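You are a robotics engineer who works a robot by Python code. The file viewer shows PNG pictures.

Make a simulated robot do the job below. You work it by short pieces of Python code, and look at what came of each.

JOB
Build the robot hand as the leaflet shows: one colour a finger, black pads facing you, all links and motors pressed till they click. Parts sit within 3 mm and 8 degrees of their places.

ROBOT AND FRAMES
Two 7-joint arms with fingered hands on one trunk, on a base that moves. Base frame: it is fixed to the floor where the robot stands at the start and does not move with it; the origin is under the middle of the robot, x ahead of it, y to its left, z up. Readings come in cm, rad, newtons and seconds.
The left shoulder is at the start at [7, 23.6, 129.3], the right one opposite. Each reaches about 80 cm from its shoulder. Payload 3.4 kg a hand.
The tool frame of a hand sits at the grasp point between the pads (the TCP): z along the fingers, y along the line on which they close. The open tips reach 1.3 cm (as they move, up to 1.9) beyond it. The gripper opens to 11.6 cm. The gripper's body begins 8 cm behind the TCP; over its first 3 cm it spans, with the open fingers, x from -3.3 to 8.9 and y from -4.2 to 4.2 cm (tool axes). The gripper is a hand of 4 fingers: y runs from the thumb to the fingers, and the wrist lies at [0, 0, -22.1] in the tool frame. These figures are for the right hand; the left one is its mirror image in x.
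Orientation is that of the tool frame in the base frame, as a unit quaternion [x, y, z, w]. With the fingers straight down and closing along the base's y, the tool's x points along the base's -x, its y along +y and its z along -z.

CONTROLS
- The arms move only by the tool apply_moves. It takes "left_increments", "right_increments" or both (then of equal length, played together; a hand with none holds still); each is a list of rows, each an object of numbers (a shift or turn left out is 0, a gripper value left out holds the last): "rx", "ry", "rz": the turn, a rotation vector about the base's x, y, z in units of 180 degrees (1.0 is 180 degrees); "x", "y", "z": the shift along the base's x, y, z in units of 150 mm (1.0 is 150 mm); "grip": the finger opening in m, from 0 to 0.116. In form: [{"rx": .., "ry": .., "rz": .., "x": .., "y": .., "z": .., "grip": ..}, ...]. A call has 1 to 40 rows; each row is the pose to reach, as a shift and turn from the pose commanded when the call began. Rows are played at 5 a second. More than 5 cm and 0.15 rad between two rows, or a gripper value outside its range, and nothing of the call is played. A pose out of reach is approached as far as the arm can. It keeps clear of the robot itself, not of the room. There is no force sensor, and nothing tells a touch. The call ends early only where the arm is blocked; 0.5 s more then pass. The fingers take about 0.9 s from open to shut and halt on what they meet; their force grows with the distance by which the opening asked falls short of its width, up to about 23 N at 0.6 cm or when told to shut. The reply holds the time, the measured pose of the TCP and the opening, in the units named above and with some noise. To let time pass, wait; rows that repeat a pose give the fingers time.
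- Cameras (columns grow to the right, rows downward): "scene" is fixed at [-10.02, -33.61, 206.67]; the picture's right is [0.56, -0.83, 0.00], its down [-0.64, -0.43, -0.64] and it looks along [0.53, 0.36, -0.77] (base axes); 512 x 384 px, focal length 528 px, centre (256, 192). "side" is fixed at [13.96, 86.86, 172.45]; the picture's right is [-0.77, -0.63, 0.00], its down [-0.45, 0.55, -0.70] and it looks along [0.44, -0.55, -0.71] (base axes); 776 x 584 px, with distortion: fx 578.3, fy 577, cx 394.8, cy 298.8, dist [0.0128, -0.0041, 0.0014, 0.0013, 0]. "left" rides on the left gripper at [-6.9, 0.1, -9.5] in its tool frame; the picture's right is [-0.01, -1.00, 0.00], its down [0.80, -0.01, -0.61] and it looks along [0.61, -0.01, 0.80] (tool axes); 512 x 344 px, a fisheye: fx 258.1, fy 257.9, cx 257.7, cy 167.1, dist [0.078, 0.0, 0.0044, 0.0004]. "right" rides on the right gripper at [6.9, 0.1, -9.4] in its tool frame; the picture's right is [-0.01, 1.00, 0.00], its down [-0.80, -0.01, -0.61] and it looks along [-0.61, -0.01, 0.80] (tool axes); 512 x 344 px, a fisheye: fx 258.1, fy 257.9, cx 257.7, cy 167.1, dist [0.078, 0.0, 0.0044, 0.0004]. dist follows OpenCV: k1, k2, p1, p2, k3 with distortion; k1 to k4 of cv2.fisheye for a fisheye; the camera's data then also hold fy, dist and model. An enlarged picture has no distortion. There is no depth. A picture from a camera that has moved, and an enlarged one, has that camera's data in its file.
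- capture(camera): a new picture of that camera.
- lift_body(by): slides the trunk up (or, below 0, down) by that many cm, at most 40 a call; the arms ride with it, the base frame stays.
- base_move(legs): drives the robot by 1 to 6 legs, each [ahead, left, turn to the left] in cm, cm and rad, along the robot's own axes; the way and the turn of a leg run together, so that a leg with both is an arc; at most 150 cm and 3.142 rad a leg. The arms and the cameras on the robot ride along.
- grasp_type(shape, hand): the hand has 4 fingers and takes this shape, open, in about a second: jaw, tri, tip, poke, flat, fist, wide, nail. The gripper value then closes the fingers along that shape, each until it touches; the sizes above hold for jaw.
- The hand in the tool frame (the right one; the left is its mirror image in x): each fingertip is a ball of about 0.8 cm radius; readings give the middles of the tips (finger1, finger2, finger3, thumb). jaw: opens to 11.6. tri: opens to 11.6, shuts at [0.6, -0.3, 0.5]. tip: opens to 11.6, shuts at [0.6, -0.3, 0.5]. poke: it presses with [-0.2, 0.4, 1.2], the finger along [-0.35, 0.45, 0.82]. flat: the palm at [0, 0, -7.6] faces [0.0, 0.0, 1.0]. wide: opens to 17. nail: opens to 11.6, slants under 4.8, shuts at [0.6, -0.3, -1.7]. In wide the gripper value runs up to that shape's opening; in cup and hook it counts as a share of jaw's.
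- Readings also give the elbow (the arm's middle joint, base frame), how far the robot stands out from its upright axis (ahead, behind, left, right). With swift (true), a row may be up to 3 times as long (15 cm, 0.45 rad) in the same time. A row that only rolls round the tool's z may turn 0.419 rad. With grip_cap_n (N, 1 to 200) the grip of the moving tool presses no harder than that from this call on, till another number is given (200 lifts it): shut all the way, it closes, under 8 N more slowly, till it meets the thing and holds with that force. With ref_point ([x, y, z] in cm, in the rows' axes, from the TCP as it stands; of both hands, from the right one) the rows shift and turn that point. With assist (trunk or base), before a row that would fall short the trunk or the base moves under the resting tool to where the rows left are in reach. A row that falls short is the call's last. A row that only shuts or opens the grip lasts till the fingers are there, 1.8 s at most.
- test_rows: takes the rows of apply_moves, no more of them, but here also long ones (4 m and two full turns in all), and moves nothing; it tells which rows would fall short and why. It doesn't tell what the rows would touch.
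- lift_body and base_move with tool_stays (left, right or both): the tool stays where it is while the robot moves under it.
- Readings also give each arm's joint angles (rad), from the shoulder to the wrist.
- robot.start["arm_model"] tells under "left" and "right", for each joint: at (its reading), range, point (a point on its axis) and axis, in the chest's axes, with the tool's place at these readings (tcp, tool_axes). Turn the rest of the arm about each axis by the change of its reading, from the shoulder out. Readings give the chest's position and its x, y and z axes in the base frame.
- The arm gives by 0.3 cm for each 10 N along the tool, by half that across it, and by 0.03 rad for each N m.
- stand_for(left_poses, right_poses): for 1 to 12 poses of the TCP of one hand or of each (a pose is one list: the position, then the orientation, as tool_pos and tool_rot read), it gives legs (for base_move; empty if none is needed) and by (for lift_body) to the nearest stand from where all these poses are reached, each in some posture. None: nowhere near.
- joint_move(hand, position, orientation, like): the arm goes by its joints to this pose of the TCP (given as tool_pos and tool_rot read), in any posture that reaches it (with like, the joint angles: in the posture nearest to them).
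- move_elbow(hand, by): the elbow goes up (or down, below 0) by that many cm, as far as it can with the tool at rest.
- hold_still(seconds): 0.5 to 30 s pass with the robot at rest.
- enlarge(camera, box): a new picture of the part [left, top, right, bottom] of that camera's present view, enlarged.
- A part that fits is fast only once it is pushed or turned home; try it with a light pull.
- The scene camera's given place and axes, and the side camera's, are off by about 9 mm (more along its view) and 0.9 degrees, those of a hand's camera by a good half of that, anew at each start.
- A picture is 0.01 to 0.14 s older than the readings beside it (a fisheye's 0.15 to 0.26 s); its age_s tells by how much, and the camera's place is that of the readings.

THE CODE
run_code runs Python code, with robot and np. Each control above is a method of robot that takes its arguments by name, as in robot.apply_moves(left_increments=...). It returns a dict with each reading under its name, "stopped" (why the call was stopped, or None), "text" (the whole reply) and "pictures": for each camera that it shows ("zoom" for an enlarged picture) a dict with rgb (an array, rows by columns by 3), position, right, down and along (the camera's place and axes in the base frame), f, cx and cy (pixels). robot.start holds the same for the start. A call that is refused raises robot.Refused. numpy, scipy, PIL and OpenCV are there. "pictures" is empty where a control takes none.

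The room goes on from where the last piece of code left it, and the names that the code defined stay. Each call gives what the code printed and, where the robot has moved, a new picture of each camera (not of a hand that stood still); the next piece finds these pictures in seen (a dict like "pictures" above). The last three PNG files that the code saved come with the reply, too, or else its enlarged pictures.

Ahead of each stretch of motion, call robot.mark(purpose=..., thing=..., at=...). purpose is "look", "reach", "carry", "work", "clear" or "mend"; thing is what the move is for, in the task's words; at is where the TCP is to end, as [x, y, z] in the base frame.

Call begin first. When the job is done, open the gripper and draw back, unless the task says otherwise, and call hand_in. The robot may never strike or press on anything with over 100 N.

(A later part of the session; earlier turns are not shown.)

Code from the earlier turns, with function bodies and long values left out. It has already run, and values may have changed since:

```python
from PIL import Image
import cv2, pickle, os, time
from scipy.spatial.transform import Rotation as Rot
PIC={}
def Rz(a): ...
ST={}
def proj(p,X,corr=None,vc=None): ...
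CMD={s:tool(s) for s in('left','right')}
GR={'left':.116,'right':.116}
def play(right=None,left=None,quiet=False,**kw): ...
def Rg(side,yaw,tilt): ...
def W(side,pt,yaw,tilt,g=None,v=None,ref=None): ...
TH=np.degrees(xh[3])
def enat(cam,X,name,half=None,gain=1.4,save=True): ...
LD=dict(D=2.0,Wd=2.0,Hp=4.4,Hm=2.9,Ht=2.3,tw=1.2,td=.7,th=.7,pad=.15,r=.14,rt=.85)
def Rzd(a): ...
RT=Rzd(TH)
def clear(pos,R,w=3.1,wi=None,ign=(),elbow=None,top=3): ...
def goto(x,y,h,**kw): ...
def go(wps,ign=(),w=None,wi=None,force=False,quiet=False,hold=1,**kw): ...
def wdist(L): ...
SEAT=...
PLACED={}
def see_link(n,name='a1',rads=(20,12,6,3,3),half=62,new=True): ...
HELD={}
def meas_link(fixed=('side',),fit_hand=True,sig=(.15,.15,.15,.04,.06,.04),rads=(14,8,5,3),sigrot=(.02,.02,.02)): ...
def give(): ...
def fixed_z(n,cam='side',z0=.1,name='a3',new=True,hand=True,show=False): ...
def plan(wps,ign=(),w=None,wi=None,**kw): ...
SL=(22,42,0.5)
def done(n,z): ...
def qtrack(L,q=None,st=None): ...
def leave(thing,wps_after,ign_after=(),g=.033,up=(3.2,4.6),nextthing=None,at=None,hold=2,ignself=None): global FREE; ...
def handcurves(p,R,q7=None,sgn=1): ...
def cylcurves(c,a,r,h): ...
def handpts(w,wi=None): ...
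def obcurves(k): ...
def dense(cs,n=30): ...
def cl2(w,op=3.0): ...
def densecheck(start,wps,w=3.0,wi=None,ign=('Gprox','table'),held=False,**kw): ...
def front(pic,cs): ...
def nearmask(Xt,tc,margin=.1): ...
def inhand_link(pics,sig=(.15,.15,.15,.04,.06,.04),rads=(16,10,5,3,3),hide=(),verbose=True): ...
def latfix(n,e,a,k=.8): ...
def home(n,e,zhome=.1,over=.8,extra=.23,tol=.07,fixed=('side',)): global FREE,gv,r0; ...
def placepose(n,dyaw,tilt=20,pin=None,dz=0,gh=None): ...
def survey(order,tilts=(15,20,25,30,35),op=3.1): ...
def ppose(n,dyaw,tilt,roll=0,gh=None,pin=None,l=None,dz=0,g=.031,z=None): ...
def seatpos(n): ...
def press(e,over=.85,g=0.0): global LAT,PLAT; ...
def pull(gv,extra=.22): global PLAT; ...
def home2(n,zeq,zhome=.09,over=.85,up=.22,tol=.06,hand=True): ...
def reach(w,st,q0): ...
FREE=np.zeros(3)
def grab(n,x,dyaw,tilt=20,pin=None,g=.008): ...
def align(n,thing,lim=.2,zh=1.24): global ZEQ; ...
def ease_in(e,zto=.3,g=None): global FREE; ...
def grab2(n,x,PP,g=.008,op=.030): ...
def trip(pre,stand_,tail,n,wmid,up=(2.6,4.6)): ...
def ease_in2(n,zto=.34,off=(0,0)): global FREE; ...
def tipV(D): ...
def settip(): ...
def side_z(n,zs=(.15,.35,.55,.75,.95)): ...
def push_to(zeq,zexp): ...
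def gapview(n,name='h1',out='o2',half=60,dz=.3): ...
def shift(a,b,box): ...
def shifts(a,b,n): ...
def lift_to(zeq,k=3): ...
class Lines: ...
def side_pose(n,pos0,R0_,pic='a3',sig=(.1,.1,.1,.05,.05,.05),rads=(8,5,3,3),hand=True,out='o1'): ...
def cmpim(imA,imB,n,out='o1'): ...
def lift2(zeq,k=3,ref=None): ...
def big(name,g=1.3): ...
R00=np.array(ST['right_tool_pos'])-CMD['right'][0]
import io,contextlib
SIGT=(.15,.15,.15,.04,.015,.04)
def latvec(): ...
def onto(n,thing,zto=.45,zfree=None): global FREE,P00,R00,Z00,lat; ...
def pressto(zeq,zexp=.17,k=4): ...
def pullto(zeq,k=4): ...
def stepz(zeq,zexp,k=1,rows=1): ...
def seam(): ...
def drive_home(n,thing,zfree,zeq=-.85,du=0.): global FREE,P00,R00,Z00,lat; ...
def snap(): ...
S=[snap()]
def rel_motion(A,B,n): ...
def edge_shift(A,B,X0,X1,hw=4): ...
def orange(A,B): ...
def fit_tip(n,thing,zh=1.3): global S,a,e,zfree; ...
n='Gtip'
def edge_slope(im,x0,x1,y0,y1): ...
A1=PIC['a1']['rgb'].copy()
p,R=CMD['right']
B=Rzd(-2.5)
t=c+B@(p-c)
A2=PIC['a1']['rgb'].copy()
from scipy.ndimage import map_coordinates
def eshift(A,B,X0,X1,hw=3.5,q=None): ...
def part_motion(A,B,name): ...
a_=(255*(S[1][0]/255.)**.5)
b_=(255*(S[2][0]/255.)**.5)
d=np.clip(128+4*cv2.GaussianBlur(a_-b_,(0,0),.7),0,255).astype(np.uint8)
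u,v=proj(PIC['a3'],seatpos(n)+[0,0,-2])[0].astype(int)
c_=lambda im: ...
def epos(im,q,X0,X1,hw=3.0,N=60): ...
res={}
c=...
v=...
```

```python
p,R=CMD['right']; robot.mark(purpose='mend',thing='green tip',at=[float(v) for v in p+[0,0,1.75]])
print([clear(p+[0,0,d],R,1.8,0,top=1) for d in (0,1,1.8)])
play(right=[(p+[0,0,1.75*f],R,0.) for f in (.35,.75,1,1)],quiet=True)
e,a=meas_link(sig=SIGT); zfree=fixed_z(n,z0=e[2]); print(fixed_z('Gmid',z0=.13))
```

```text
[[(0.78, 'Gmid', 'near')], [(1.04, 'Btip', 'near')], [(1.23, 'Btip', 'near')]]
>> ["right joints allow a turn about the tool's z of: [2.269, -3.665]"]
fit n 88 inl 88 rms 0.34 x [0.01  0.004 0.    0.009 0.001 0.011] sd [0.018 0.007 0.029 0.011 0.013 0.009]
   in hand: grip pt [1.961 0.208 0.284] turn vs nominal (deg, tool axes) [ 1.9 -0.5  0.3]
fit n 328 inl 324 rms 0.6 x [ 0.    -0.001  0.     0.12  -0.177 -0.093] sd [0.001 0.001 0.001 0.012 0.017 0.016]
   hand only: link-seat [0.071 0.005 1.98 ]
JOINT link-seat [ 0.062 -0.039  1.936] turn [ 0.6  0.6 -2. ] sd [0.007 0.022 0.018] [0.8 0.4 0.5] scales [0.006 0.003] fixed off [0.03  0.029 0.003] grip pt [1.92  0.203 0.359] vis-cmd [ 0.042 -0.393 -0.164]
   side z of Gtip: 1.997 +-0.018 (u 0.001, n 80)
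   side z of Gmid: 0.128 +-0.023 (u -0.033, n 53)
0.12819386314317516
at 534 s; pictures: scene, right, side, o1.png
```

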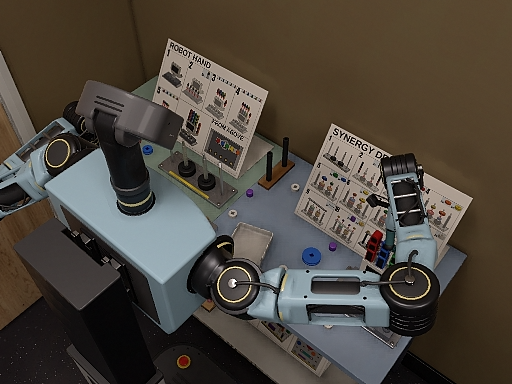

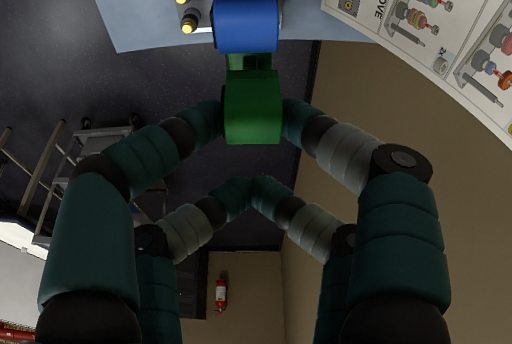

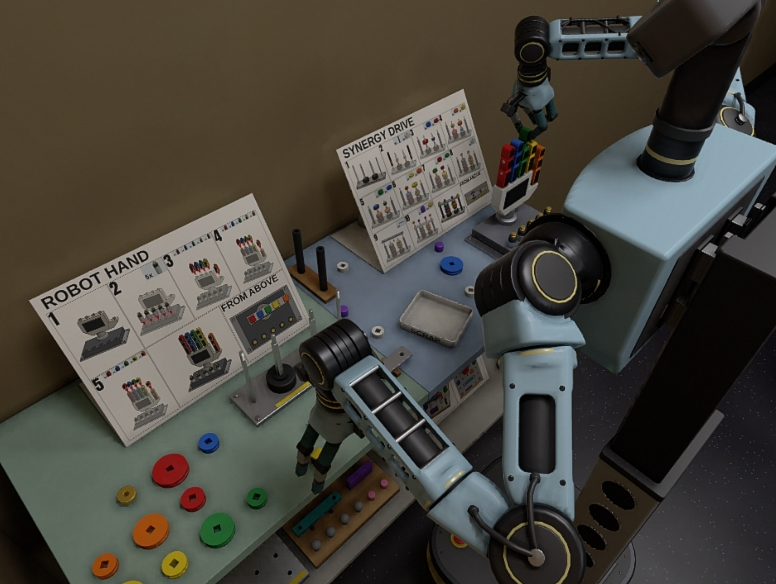

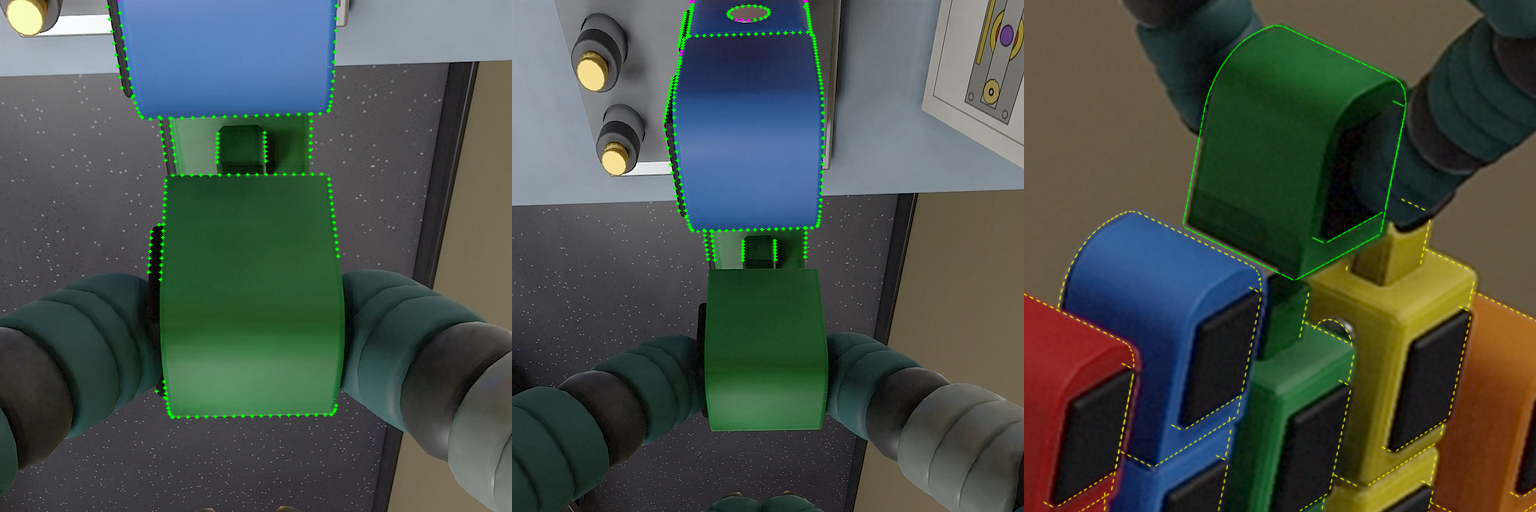

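```python
z=onto(n,'green tip',.95,e[2]+.02)
e,a=meas_link(sig=SIGT); os.replace('o1.png','o0.png')
for zq in (.6,.3,.12,-.03):
    z=stepz(zq,max(.17,z-.15))
e,a=meas_link(sig=SIGT)
```

```text
>> ["right joints allow a turn about the tool's z of: [2.269, -3.665]"]
side z of Gtip: 0.876 +-0.018 (u -0.029, n 64) score 53.2
zeq 0.97 z 0.876 F(cam) -2.7 F(give) -0.3 [-0.063  0.138 -0.009]
fit n 65 inl 65 rms 0.4 x [ 0.023  0.012 -0.055 -0.01  -0.001 -0.   ] sd [0.023 0.008 0.035 0.013 0.015 0.011]
   in hand: grip pt [1.943 0.216 0.304] turn vs nominal (deg, tool axes) [ 1.5 -0.1  0.5]
fit n 293 inl 288 rms 0.76 x [-0.001 -0.001 -0.     0.074 -0.152 -0.163] sd [0.001 0.001 0.001 0.011 0.013 0.013]
   hand only: link-seat [-0.021  0.061  0.917]
JOINT link-seat [-0.027  0.046  0.916] turn [-0.4 -0.6 -0.1] sd [0.007 0.024 0.02 ] [1.  0.4 0.6] scales [0.003 0.006] fixed off [0.028 0.029 0.006] grip pt [1.935 0.215 0.326] vis-cmd [-0.018 -0.352 -0.224]
zeq 0.60 z 0.770  F(cam) 4.9  F(give) 5.4  lat [-0.02  0.1 ]
zeq 0.30 z 0.615  F(cam) 9.1  F(give) 11.0  lat [-0.05  0.12]
zeq 0.12 z 0.563  F(cam) 12.8  F(give) 15.7  lat [-0.04  0.09]
zeq -0.03 z 0.352  F(cam) 11.1  F(give) 14.7  lat [-0.05  0.12]
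fit n 53 inl 52 rms 0.26 x [-0.067  0.023 -0.098 -0.001 -0.    -0.042] sd [0.03  0.009 0.044 0.014 0.015 0.011]
   in hand: grip pt [1.868 0.238 0.228] turn vs nominal (deg, tool axes) [ 1.6 -0.4 -1.8]
fit n 307 inl 303 rms 0.86 x [-0.001 -0.001 -0.     0.024 -0.149 -0.02 ] sd [0.001 0.001 0.001 0.011 0.011 0.012]
   hand only: link-seat [-0.026  0.06   0.399]
JOINT link-seat [-0.03   0.033  0.383] turn [-0.4  0.   2.2] sd [0.007 0.026 0.022] [1.1 0.5 0.6] scales [0.005 0.006] fixed off [0.028 0.029 0.006] grip pt [1.845 0.237 0.276] vis-cmd [-0.022 -0.239  0.155]
at 540 s; pictures: scene, right, side, o0.png, o1.png
```

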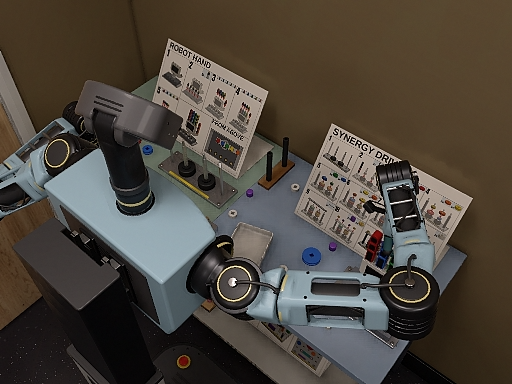

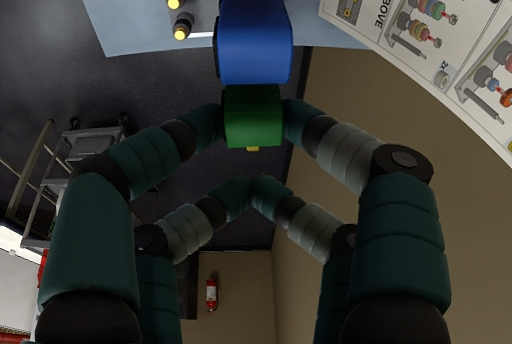

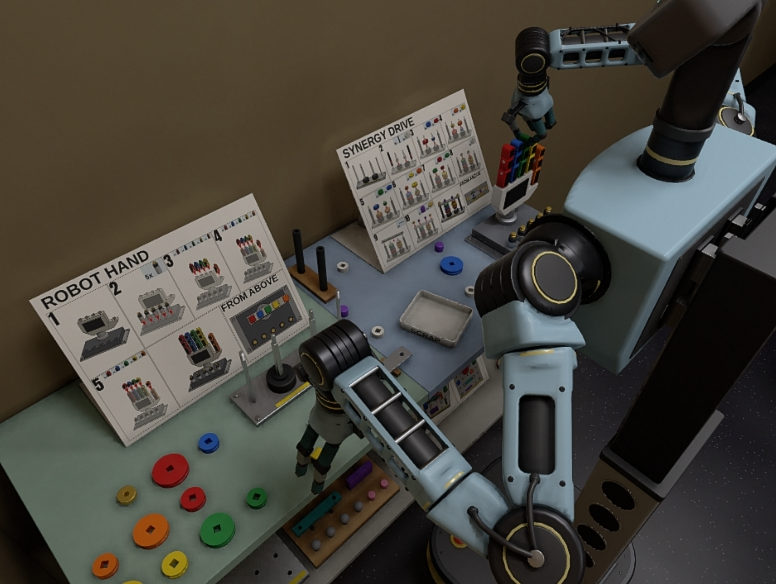

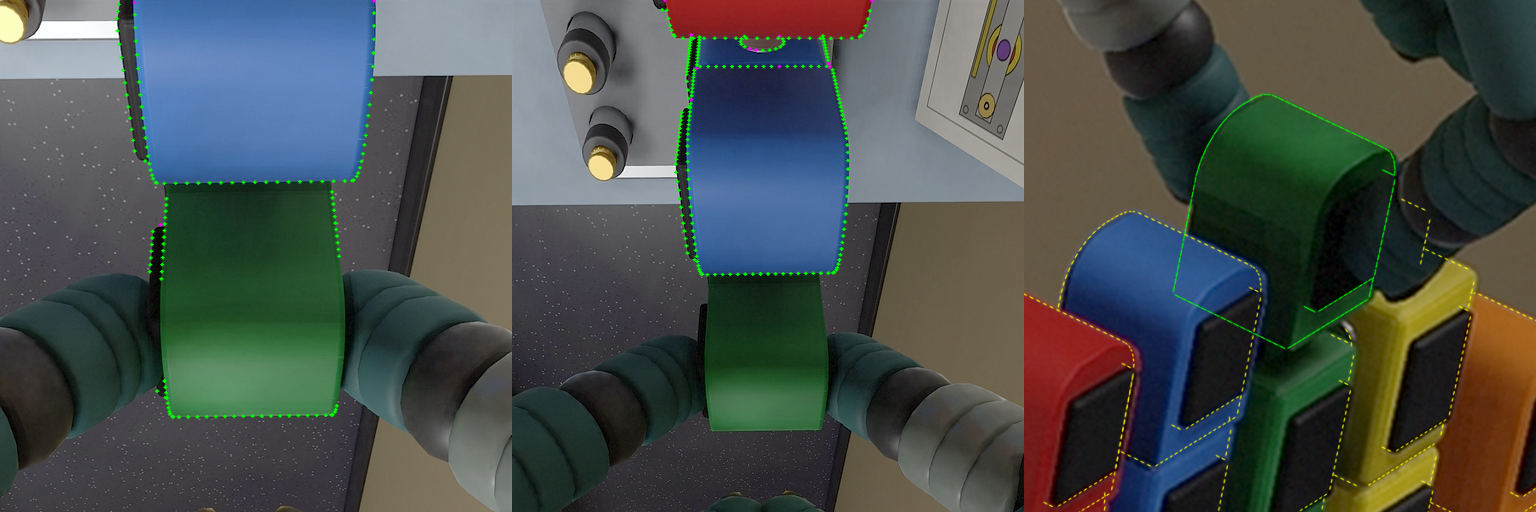

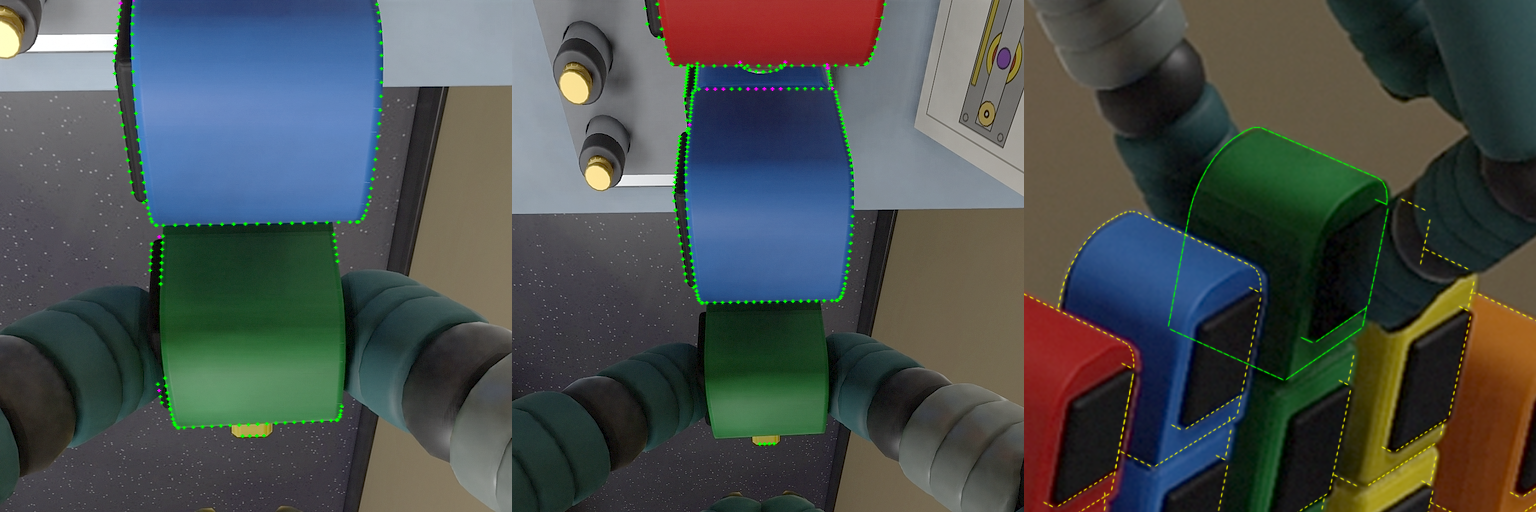

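```python
def quiet_meas():
    with contextlib.redirect_stdout(io.StringIO()): e_,a_=meas_link(sig=SIGT)
    print('      pose',e_.round(3),a_.round(1),'in hand',np.degrees(Rot.from_matrix(HELD['R']@HELD['R0'].T).as_rotvec()).round(1)); return e_,a_
for zq in (-.15,-.35,-.8,-1.45):
    z=stepz(zq,.17,k=2 if zq<-.5 else 1); e,a=quiet_meas()
```

```text
zeq -0.15 z 0.270  F(cam) 12.2  F(give) 7.7  lat [-0.    0.15]
      pose [-0.019  0.04   0.299] [-0.5 -0.6  1.3] in hand [ 1.5 -0.8 -0.7]
zeq -0.35 z 0.163  F(cam) 14.9  F(give) 16.4  lat [0.02 0.2 ]
      pose [-0.016  0.059  0.208] [-0.5 -0.7  1.3] in hand [ 1.4 -0.8 -0.8]
zeq -0.80 z 0.150  F(cam) 27.5  F(give) 26.7  lat [-0.14  0.24]
      pose [-0.016  0.064  0.196] [-0.5 -0.6  1.3] in hand [ 1.7 -0.9 -1. ]
zeq -1.45 z 0.137  F(cam) 46.0  F(give) 44.7  lat [0.07 0.36]
      pose [-0.016  0.065  0.181] [-0.3 -0.4  1.5] in hand [ 2.1 -0.9 -1.3]
at 543 s; pictures: scene, right, side, o1.png
```

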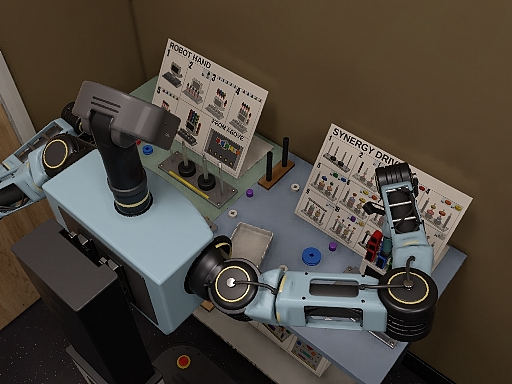

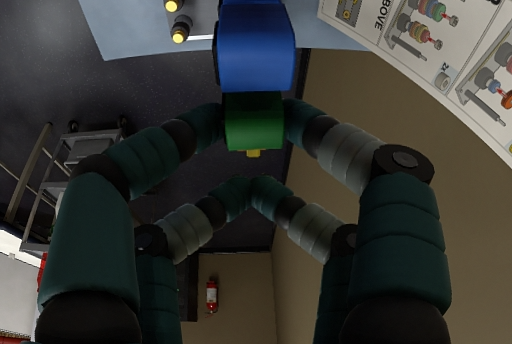

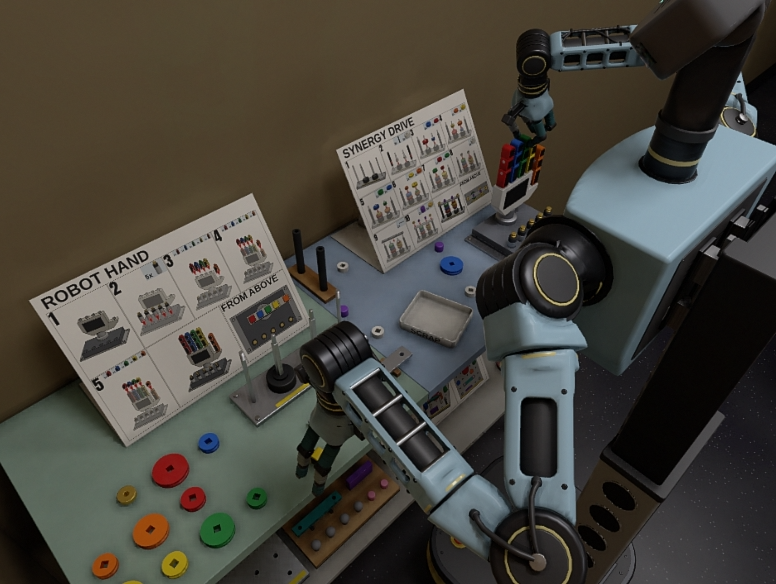

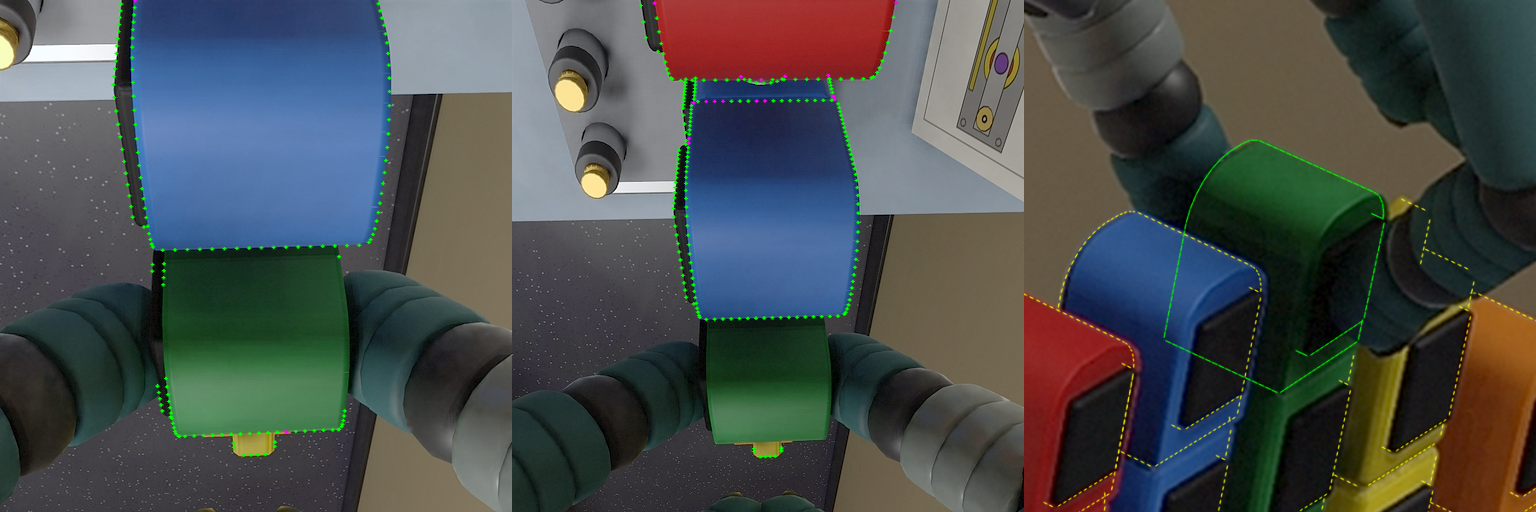

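```python
z=stepz(.10,.1,k=3); e,a=quiet_meas(); S=[snap()]
p,R=CMD['right']; c=seatpos(n)-FREE; B=Rzd(-2.0); t=c+B@(p-c)
play(right=[(t,B@R,0.)]*2,quiet=True)
e,a=quiet_meas(); S.append(snap())
for nm in ('Gtip','Gmid'): part_motion(S[0][0],S[1][0],nm)
print(np.array(ST['right_tool_pos'])-CMD['right'][0]-R00)
```

```text
zeq 0.10 z 0.158  F(cam) 1.7  F(give) 2.4  lat [0.05 0.03]
      pose [-0.017  0.061  0.202] [-0.5 -0.3  1.4] in hand [ 1.6 -0.8 -0.9]
>> ["right joints allow a turn about the tool's z of: [2.269, -3.665]"]
      pose [-0.047  0.074  0.222] [-0.6 -0.3  0.5] in hand [ 1.1 -0.8 -1.3]
Gtip pad left 0.25 px (-0.55 px/deg) | pad right 1.17 px (0.00 px/deg) | pad top -0.18 px (-0.00 px/deg) | pad foot -0.03 px (0.00 px/deg)
Gmid pad left -0.02 px (-0.54 px/deg) | pad right -0.07 px (0.00 px/deg) | pad top -0.08 px (0.00 px/deg) | pad foot -0.03 px (0.00 px/deg)
[0.055 0.035 0.101]
at 545 s; pictures: scene, side, o1.png
```

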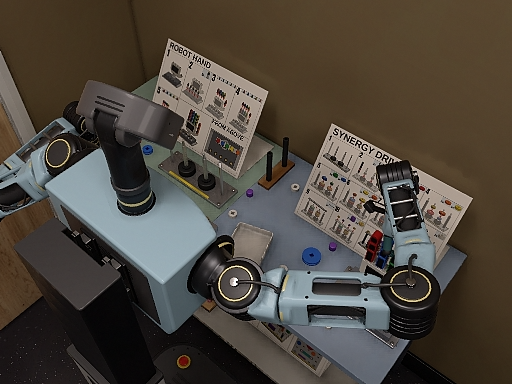

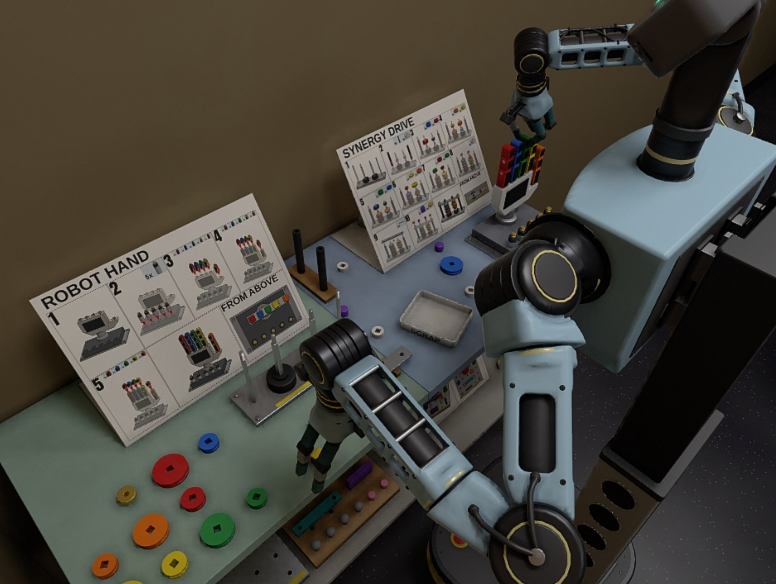

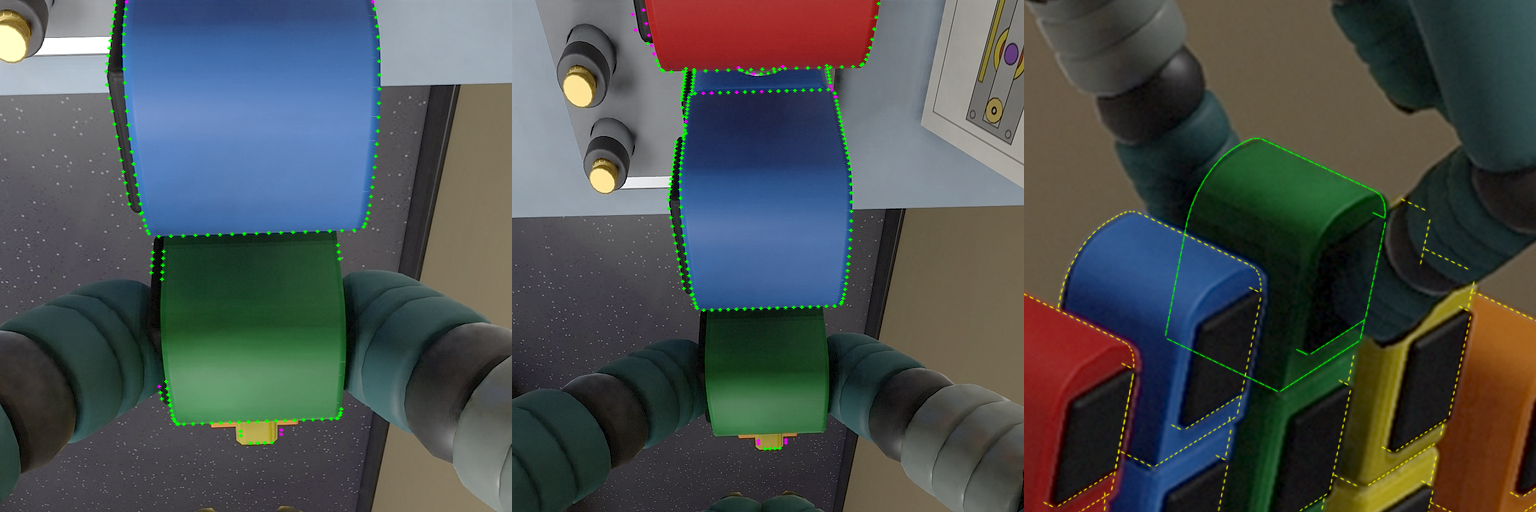

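```python
p,R=CMD['right']; robot.mark(purpose='mend',thing='green tip',at=[float(v) for v in p+[0,0,1.6]])
play(right=[(p+[0,0,1.6*f],R,0.) for f in (.35,.75,1,1)],quiet=True)
e,a=meas_link(sig=SIGT); zfree=fixed_z(n,z0=e[2]); os.replace('o1.png','o0.png')
assert np.abs(e[:2]).max()<.2 and e[2]>1.3
TH0=TH; TH=TH0-1.0
try: z=drive_home(n,'green tip',e[2]-.04,du=.0)
finally: TH=TH0
e,a=quiet_meas()
assert z<.2
z=pullto(.24,k=3); e,a=quiet_meas()
```

```text
>> ["right joints allow a turn about the tool's z of: [2.269, -3.665]"]
fit n 91 inl 91 rms 0.36 x [-0.007  0.008  0.045  0.001 -0.003  0.015] sd [0.018 0.006 0.029 0.01  0.013 0.009]
   in hand: grip pt [1.909 0.26  0.262] turn vs nominal (deg, tool axes) [ 1.2 -0.9 -0.5]
fit n 339 inl 338 rms 0.78 x [-0.001 -0.002  0.001 -0.034 -0.139 -0.091] sd [0.001 0.001 0.001 0.012 0.015 0.015]
   hand only: link-seat [-0.028  0.076  1.817]
JOINT link-seat [-0.032  0.092  1.847] turn [-1.4 -0.5 -0.7] sd [0.006 0.024 0.02 ] [0.7 0.3 0.5] scales [-0.001  0.005] fixed off [0.027 0.028 0.007] grip pt [1.928 0.261 0.236] vis-cmd [-0.044 -0.301 -0.116]
   side z of Gtip: 1.751 +-0.018 (u 0.013, n 72)
>> ["right joints allow a turn about the tool's z of: [2.269, -3.665]"]
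side z of Gtip: 0.157 +-0.019 (u -0.003, n 44) score 43.6
PRESS zeq -0.85 z 0.157 F(cam) 29.2 F(give) 34.5 [-0.163  0.243  1.035]
      pose [-0.007  0.071  0.188] [ 0.3 -0.1 -0.8] in hand [ 1.6 -1.6 -0.9]
>> ["right joints allow a turn about the tool's z of: [2.269, -3.665]"]
side z of Gtip: 0.188 +-0.019 (u -0.004, n 49) score 45.6
zeq 0.24 z 0.188 F(cam) -1.5 F(give) -3.8 [-0.239  0.057 -0.115]
      pose [0.002 0.041 0.19 ] [ 0.3  0.3 -0.9] in hand [ 1.5 -1.5 -0.7]
at 549 s; pictures: scene, side, o0.png, o1.png
```

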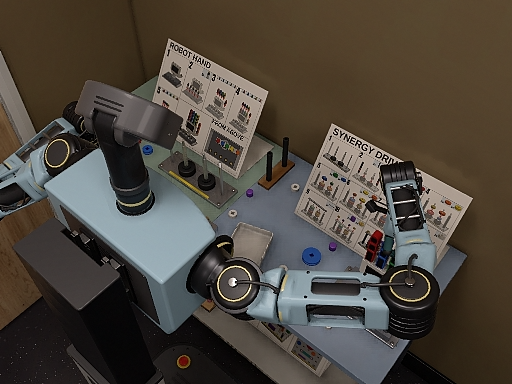

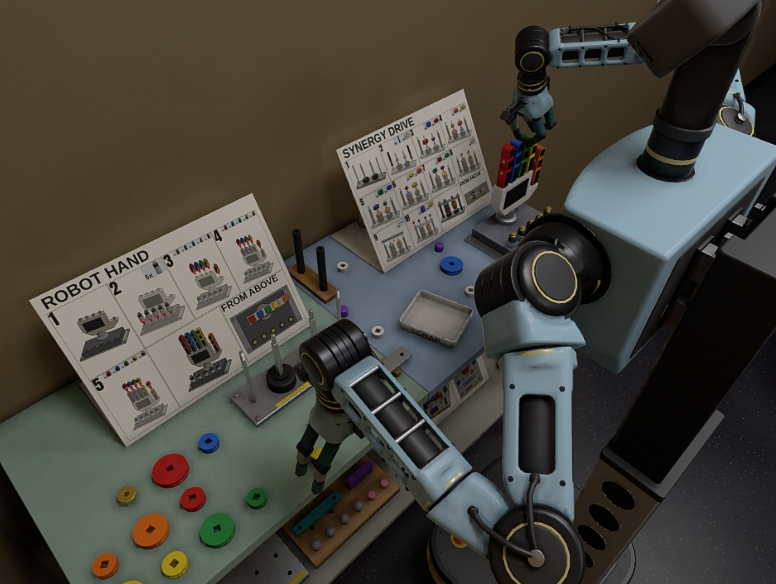

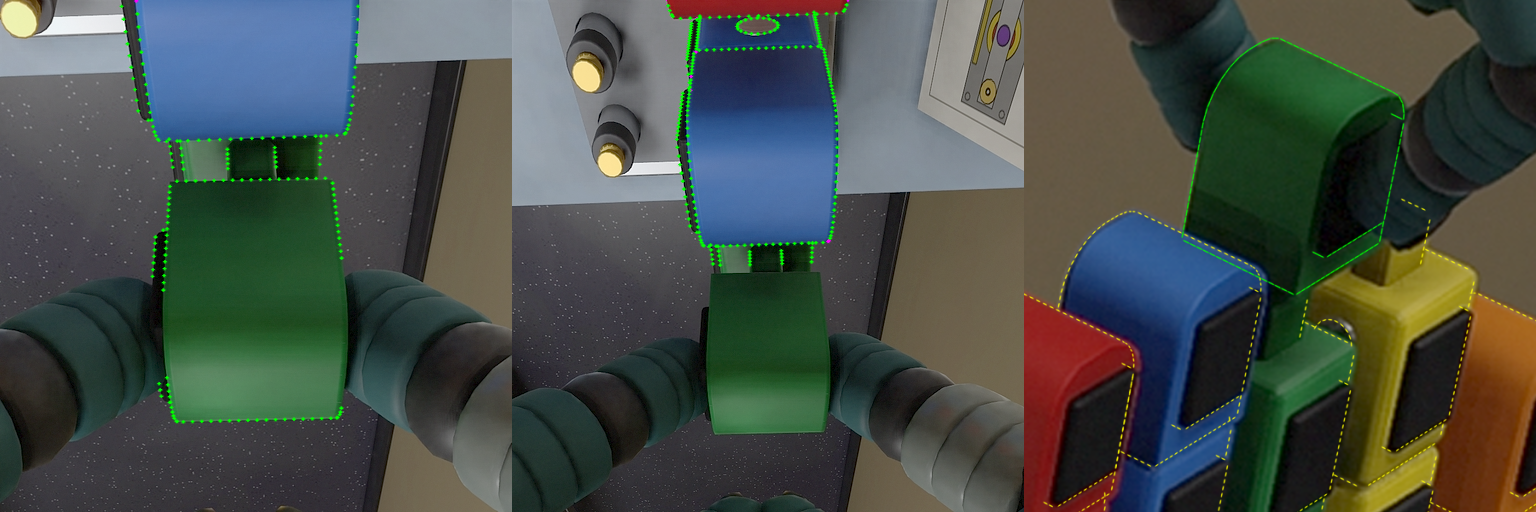

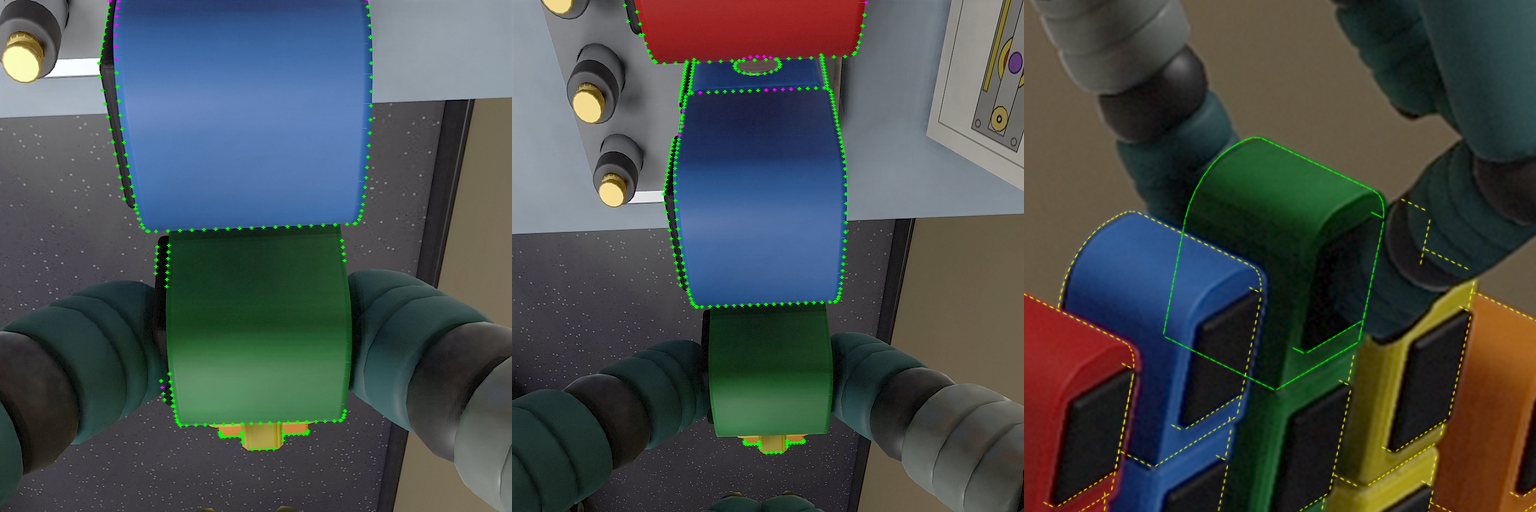

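```python
done('Gtip',.18)
n='Ytip'; SY=(13,43,.45)
for t in (12,18,24):
    w=ppose(n,-90,t,0,g=.030); print(t,'pick',sorted(clear(w[0],w[1],3.0,ign=[n],top=2)+clear(w[0],w[1],1.8,0,ign=[n],top=2))[:3])
    w=placepose(n,-90,t); print('   seat',clear(w[0],w[1],3.3,top=2),clear(w[0]-[0,0,.2],w[1],1.8,0,top=3))
    for st in (SY,SL,(16,45,.3),(18,46,.2)):
        w=ppose(n,-90,t,0,g=.030); print('      ',st,reach(w,(*st,126),np.array([1.3,-.05,-1.8,1.0,1.6,-1.7,2.2])))
print(ST['left_tool_pos'],ST['robot x, y, heading'])
x0,y0,h0=ST['robot x, y, heading']; pl=Rz(h0).T@(np.array(ST['left_tool_pos'])-[x0,y0,0])
for st in (SY,SL,(16,45,.3),(18,46,.2)): print(st,'left TCP',Rz(st[2])@pl+[st[0],st[1],0])
```

```text
12 pick [(0.84, 'table', 'near'), (0.84, 'table', 'near'), (1.9, 'bar', 'near')]
   seat [(1.25, 'Ymid', 'near'), (1.59, 'Gtip', 'near')] [(0.6, 'Ymid', 'near'), (1.28, 'Gtip', 'near'), (1.73, 'Gmid', 'near')]
       (13, 43, 0.45) (array([ 1.2 ,  0.4 , -1.76,  1.43,  1.48, -1.24,  2.93]), np.float64(0.0), 47.5)
       (22, 42, 0.5) (array([ 0.48,  0.32, -1.01,  1.7 ,  0.78, -1.73,  2.98]), np.float64(0.02), 42.4)
       (16, 45, 0.3) (array([ 1.19,  0.26, -1.78,  1.42,  1.45, -1.27,  2.93]), np.float64(0.0), 47.6)
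       (18, 46, 0.2) (array([ 1.18,  0.16, -1.8 ,  1.4 ,  1.44, -1.28,  2.92]), np.float64(0.0), 47.8)
18 pick [(0.84, 'table', 'near'), (0.84, 'table', 'near'), (1.7, 'bar', 'near')]
   seat [(1.25, 'Ymid', 'near'), (1.59, 'Gtip', 'near')] [(0.6, 'Ymid', 'near'), (1.23, 'Gtip', 'near'), (1.73, 'Gmid', 'near')]
       (13, 43, 0.45) (array([ 1.18,  0.38, -1.72,  1.31,  1.59, -1.3 ,  2.81]), np.float64(0.0), 49.3)
       (22, 42, 0.5) (array([ 0.59,  0.35, -1.09,  1.63,  0.99, -1.67,  2.98]), np.float64(0.07), 43.9)
       (16, 45, 0.3) (array([ 1.17,  0.23, -1.74,  1.31,  1.56, -1.32,  2.81]), np.float64(0.0), 49.4)
       (18, 46, 0.2) (array([ 1.16,  0.13, -1.76,  1.29,  1.54, -1.33,  2.81]), np.float64(0.0), 49.6)
24 pick [(0.84, 'table', 'near'), (0.84, 'table', 'near'), (1.5, 'bar', 'near')]
   seat [(1.25, 'Ymid', 'near'), (1.59, 'Gtip', 'near')] [(0.6, 'Ymid', 'near'), (1.14, 'Gtip', 'near'), (1.73, 'Gmid', 'near')]
       (13, 43, 0.45) (array([ 1.15,  0.34, -1.68,  1.18,  1.69, -1.36,  2.7 ]), np.float64(0.0), 51.2)
       (22, 42, 0.5) (array([ 1.15,  0.42, -1.77,  1.54,  1.62, -1.23,  2.98]), np.float64(0.75), 45.5)
       (16, 45, 0.3) (array([ 1.15,  0.19, -1.71,  1.17,  1.66, -1.38,  2.7 ]), np.float64(0.0), 51.3)
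       (18, 46, 0.2) (array([ 1.14,  0.09, -1.72,  1.15,  1.64, -1.4 ,  2.7 ]), np.float64(0.0), 51.5)
[46.7, 57.08, 96.14] [22.4, 17.87, -0.112]
(13, 43, 0.45) left TCP [12.668 89.128 96.14 ]
(22, 42, 0.5) left TCP [19.363 88.054 96.14 ]
(16, 45, 0.3) left TCP [22.565 90.66  96.14 ]
(18, 46, 0.2) left TCP [29.091 90.776 96.14 ]
at 549 s; pictures: none, as the robot has not moved
```

```python
SY=(18,45,.2); PP=dict(dyaw=-90,tilt=22,roll=0)
wp=ppose(n,**PP,g=.030); wv=ppose(n,**PP,dz=2.6,g=.030); print(wp[0])
pre=W('right',[57,56,99],-140,20,.031); wmid=[(np.array([64.3,-14,109.8]),Rg('right',-110,20),.033)]
tail=[(wv[0]+[.3,0,5.5],wv[1],.030),wv]
we,ok=trip(pre,SY,tail+[wp],n,wmid,up=(2.4,4.0)); print(ok)
p0,R0c=CMD['right']; GR['right']=.033; L=plan([(p0+[0,0,2.4],R0c,.033,2.5),(p0+[0,0,4.0],R0c,.033)]+wmid+[we],ign=['Gtip']); GR['right']=0.
for (a_,b_,g_),t,d in zip(L,qtrack(L),wdist(L)): print(a_,t[0],d,clear(a_,b_,3.3,elbow=t[2],top=2))
```

```text
[53.538 55.382 82.991]
equivalent pose here [ 61.4    15.76  100.066]
sweep to [ 55.765  54.963 100.066] (6.99, 'pole1', 'near') None
rows 13 clearance ((1.42, 'Btip', 'near'), 0) | every row is in reach
first leg (2.05, 'Gtip', 'near') (array([ 1.67,  0.02, -1.87,  1.33,  1.99, -1.56,  2.31]), np.float64(0.0), array([ 54.,  -7., 128.])) 40.2
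   [55.563 55.007 99.129] (array([ 1.65,  0.02, -1.88,  1.33,  1.99, -1.54,  2.36]), np.float64(0.01), array([ 56.,  31., 128.])) [(11.13, 'shaft1', 'near'), (11.55, 'pole2', 'near')]
   [55.161 55.095 97.255] (array([ 1.62,  0.03, -1.9 ,  1.33,  1.99, -1.48,  2.46]), np.float64(0.0), array([ 56.,  30., 127.])) [(10.71, 'pole2', 'cam'), (10.77, 'shaft1', 'near')]
   [54.759 55.182 95.382] (array([ 1.58,  0.05, -1.92,  1.33,  2.  , -1.43,  2.55]), np.float64(0.0), array([ 56.,  30., 126.])) [(8.84, 'pole2', 'cam'), (10.84, 'shaft1', 'near')]
   [54.357 55.269 93.508] (array([ 1.55,  0.06, -1.94,  1.33,  2.  , -1.37,  2.65]), np.float64(0.0), array([ 56.,  30., 125.])) [(7.13, 'pole2', 'cam'), (9.41, 'bar', 'near')]
   [53.964 55.353 91.55 ] (array([ 1.51,  0.08, -1.96,  1.34,  1.99, -1.3 ,  2.74]), np.float64(0.0), array([ 56.,  29., 124.])) [(5.94, 'pole2', 'cam'), (7.64, 'bar', 'near')]
   [53.696 55.382 88.49 ] (array([ 1.45,  0.06, -1.99,  1.29,  1.97, -1.25,  2.75]), np.float64(0.0), array([ 56.,  30., 122.])) [(5.0, 'bar', 'near'), (5.77, 'pole2', 'cam')]
   [53.55  55.382 84.825] (array([ 1.38,  0.02, -2.03,  1.2 ,  1.94, -1.21,  2.71]), np.float64(0.0), array([ 55.,  30., 120.])) [(2.59, 'bar', 'near'), (2.67, 'table', 'near')]
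   [53.538 55.382 82.991] (array([ 1.33, -0.  , -2.04,  1.14,  1.93, -1.19,  2.68]), np.float64(0.0), array([ 55.,  31., 119.])) [(0.84, 'table', 'near'), (1.55, 'bar', 'near')]
True
rows 13 clearance ((1.42, 'Btip', 'near'), 0) | every row is in reach
wdist 40.2 49.0
[ 64.912 -24.521 107.139] [ 1.99  1.09 -2.02  1.8   1.47 -1.64  0.68] 40.4 [(0.38, 'Gtip', 'near'), (1.42, 'Btip', 'near')]
[ 64.862 -23.672 109.527] [ 2.02  1.07 -2.    1.8   1.51 -1.7   0.69] 40.4 [(2.05, 'Gtip', 'near'), (2.25, 'Btip', 'near')]
[ 64.654 -20.088 109.856] [ 2.01  0.98 -1.98  1.81  1.58 -1.73  0.87] 40.2 [(2.22, 'Btip', 'near'), (2.32, 'Rtip', 'near')]
[ 64.425 -16.143 109.82 ] [ 1.99  0.88 -1.96  1.81  1.64 -1.76  1.05] 40.3 [(2.18, 'Rtip', 'near'), (3.37, 'Btip', 'idle')]
[ 64.133 -12.293 109.233] [ 1.96  0.78 -1.94  1.79  1.71 -1.76  1.23] 40.6 [(2.88, 'Rtip', 'idle'), (4.56, 'Btip', 'idle')]
[ 63.769  -8.551 108.018] [ 1.92  0.68 -1.93  1.77  1.76 -1.74  1.41] 41.1 [(4.23, 'Rtip', 'idle'), (5.87, 'Rmid', 'idle')]
[ 63.405  -4.811 106.794] [ 1.88  0.58 -1.92  1.73  1.81 -1.72  1.58] 41.8 [(7.37, 'Rtip', 'idle'), (8.2, 'Rmid', 'idle')]
[ 63.04   -1.071 105.571] [ 1.85  0.48 -1.9   1.68  1.85 -1.69  1.73] 42.8 [(10.73, 'Rtip', 'idle'), (11.31, 'Rmid', 'idle')]
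[ 62.676   2.669 104.348] [ 1.81  0.38 -1.89  1.62  1.89 -1.67  1.88] 43.9 [(13.65, 'Rtip', 'idle'), (14.4, 'Rmid', 'idle')]
[ 62.311   6.409 103.124] [ 1.77  0.28 -1.89  1.55  1.93 -1.64  2.01] 45.2 [(16.89, 'Rtip', 'idle'), (17.32, 'Rmid', 'idle')]
[ 61.947  10.15  101.901] [ 1.73  0.17 -1.88  1.47  1.95 -1.61  2.14] 46.7 [(17.24, 'tray', 'near'), (18.3, 'leafS', 'cam')]
[ 61.582  13.89  100.678] [ 1.69  0.07 -1.88  1.38  1.98 -1.58  2.26] 48.2 [(16.01, 'tray', 'near'), (16.12, 'pole1', 'near')]
[ 61.4    15.76  100.066] [ 1.67  0.02 -1.87  1.33  1.99 -1.56  2.31] 49.0 [(14.42, 'pole1', 'near'), (15.4, 'tray', 'near')]
at 549 s; pictures: scene, side
```

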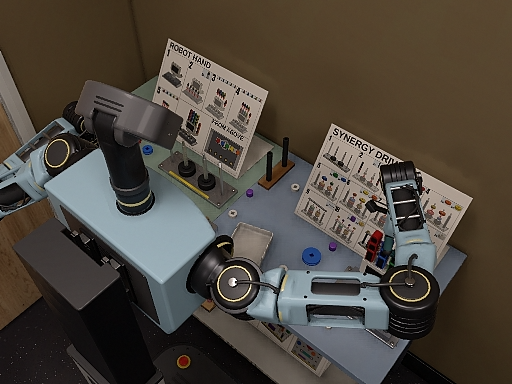

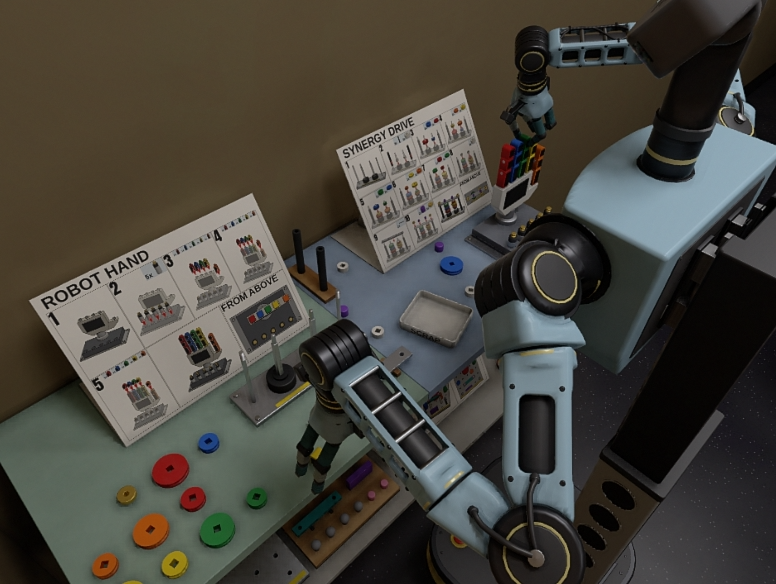

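```python
leave('green tip',wmid+[we],[],g=.033,up=(2.4,4.0),nextthing='yellow tip',at=wp[0],hold=0)
for k in('Rtip','Btip','Gtip','Otip'): fixed_z(k,z0=.18,hand=False)
enat('side',SEAT['G']+[0,0,5],'a6',save=False); Image.fromarray(cv2.resize(big('a6',1.6)[130:460,240:570],None,fx=3,fy=3,interpolation=cv2.INTER_CUBIC)).save('o2.png')
goto(*SY)
go(tail,ign=[n],hold=2)
x=see_link(n,half=50); print(x)
```

```text
rows 13 clearance ((1.42, 'Btip', 'near'), 0) | every row is in reach
own [0.38, 2.05, 3.38, 4.58, 7.11, 10.04]
arm (1.42, 'Btip', 'near') q end [ 1.67  0.02 -1.87  1.33  1.99 -1.56  2.31] max ik err 0.0
>> ["right joints allow a turn about the tool's z of: [2.269, -3.665]"]
>> ["right joints allow a turn about the tool's z of: [0.698, -5.236]"]
right pos [61.35 15.51 99.93] err [-0.05 -0.25 -0.14] roterr deg [-0.37  0.12 -0.16] w 3.07 
   tips [[1.89, 2.4, 0.48], [-1.9, 2.29, 0.54], [-1.88, -2.31, 0.55], [1.85, -2.29, 0.47]] 
   q [1.691, 0.037, -1.892, 1.349, 2.005, -1.553, 2.313] elbow [53.92, -7.38, 128.59]
t 555.1 base [22.4, 17.87, -0.112] chest [22.55, 18.1, 126.18] stopped None
   side z of Rtip: 0.209 +-0.018 (u -0.030, n 99)
   side z of Btip: 0.198 +-0.018 (u -0.020, n 73)
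   side z of Gtip: 0.189 +-0.018 (u -0.027, n 73)
   side z of Otip: 0.197 +-0.020 (u -0.010, n 53)
base [17.93, 44.71, 0.209] t 557.3 None right [55.81, 53.88, 99.88]
rows 9 clearance ((3.06, 'bar', 'near'), 6) | every row is in reach
>> ["right joints allow a turn about the tool's z of: [0.349, -5.76]"]
right pos [53.41 55.81 85.53] err [-0.13  0.43 -0.06] roterr deg [-0.13  0.3  -0.07] w 3.07 
   tips [[1.89, 2.4, 0.48], [-1.9, 2.29, 0.54], [-1.88, -2.31, 0.55], [1.85, -2.29, 0.47]] 
   q [1.395, 0.017, -2.019, 1.199, 1.962, -1.222, 2.714] elbow [55.03, 30.62, 120.5]
t 559.2 base [17.94, 44.71, 0.209] chest [17.71, 44.47, 126.21] stopped None
fit n 134 inl 134 rms 0.85 x [ 55.2    55.403  79.991 -83.239] sd [0.014 0.003 0.018 0.29 ]
[ 55.2    55.403  79.991 -83.239]
at 559 s; pictures: scene, right, left, side, o2.png, o1.png
```

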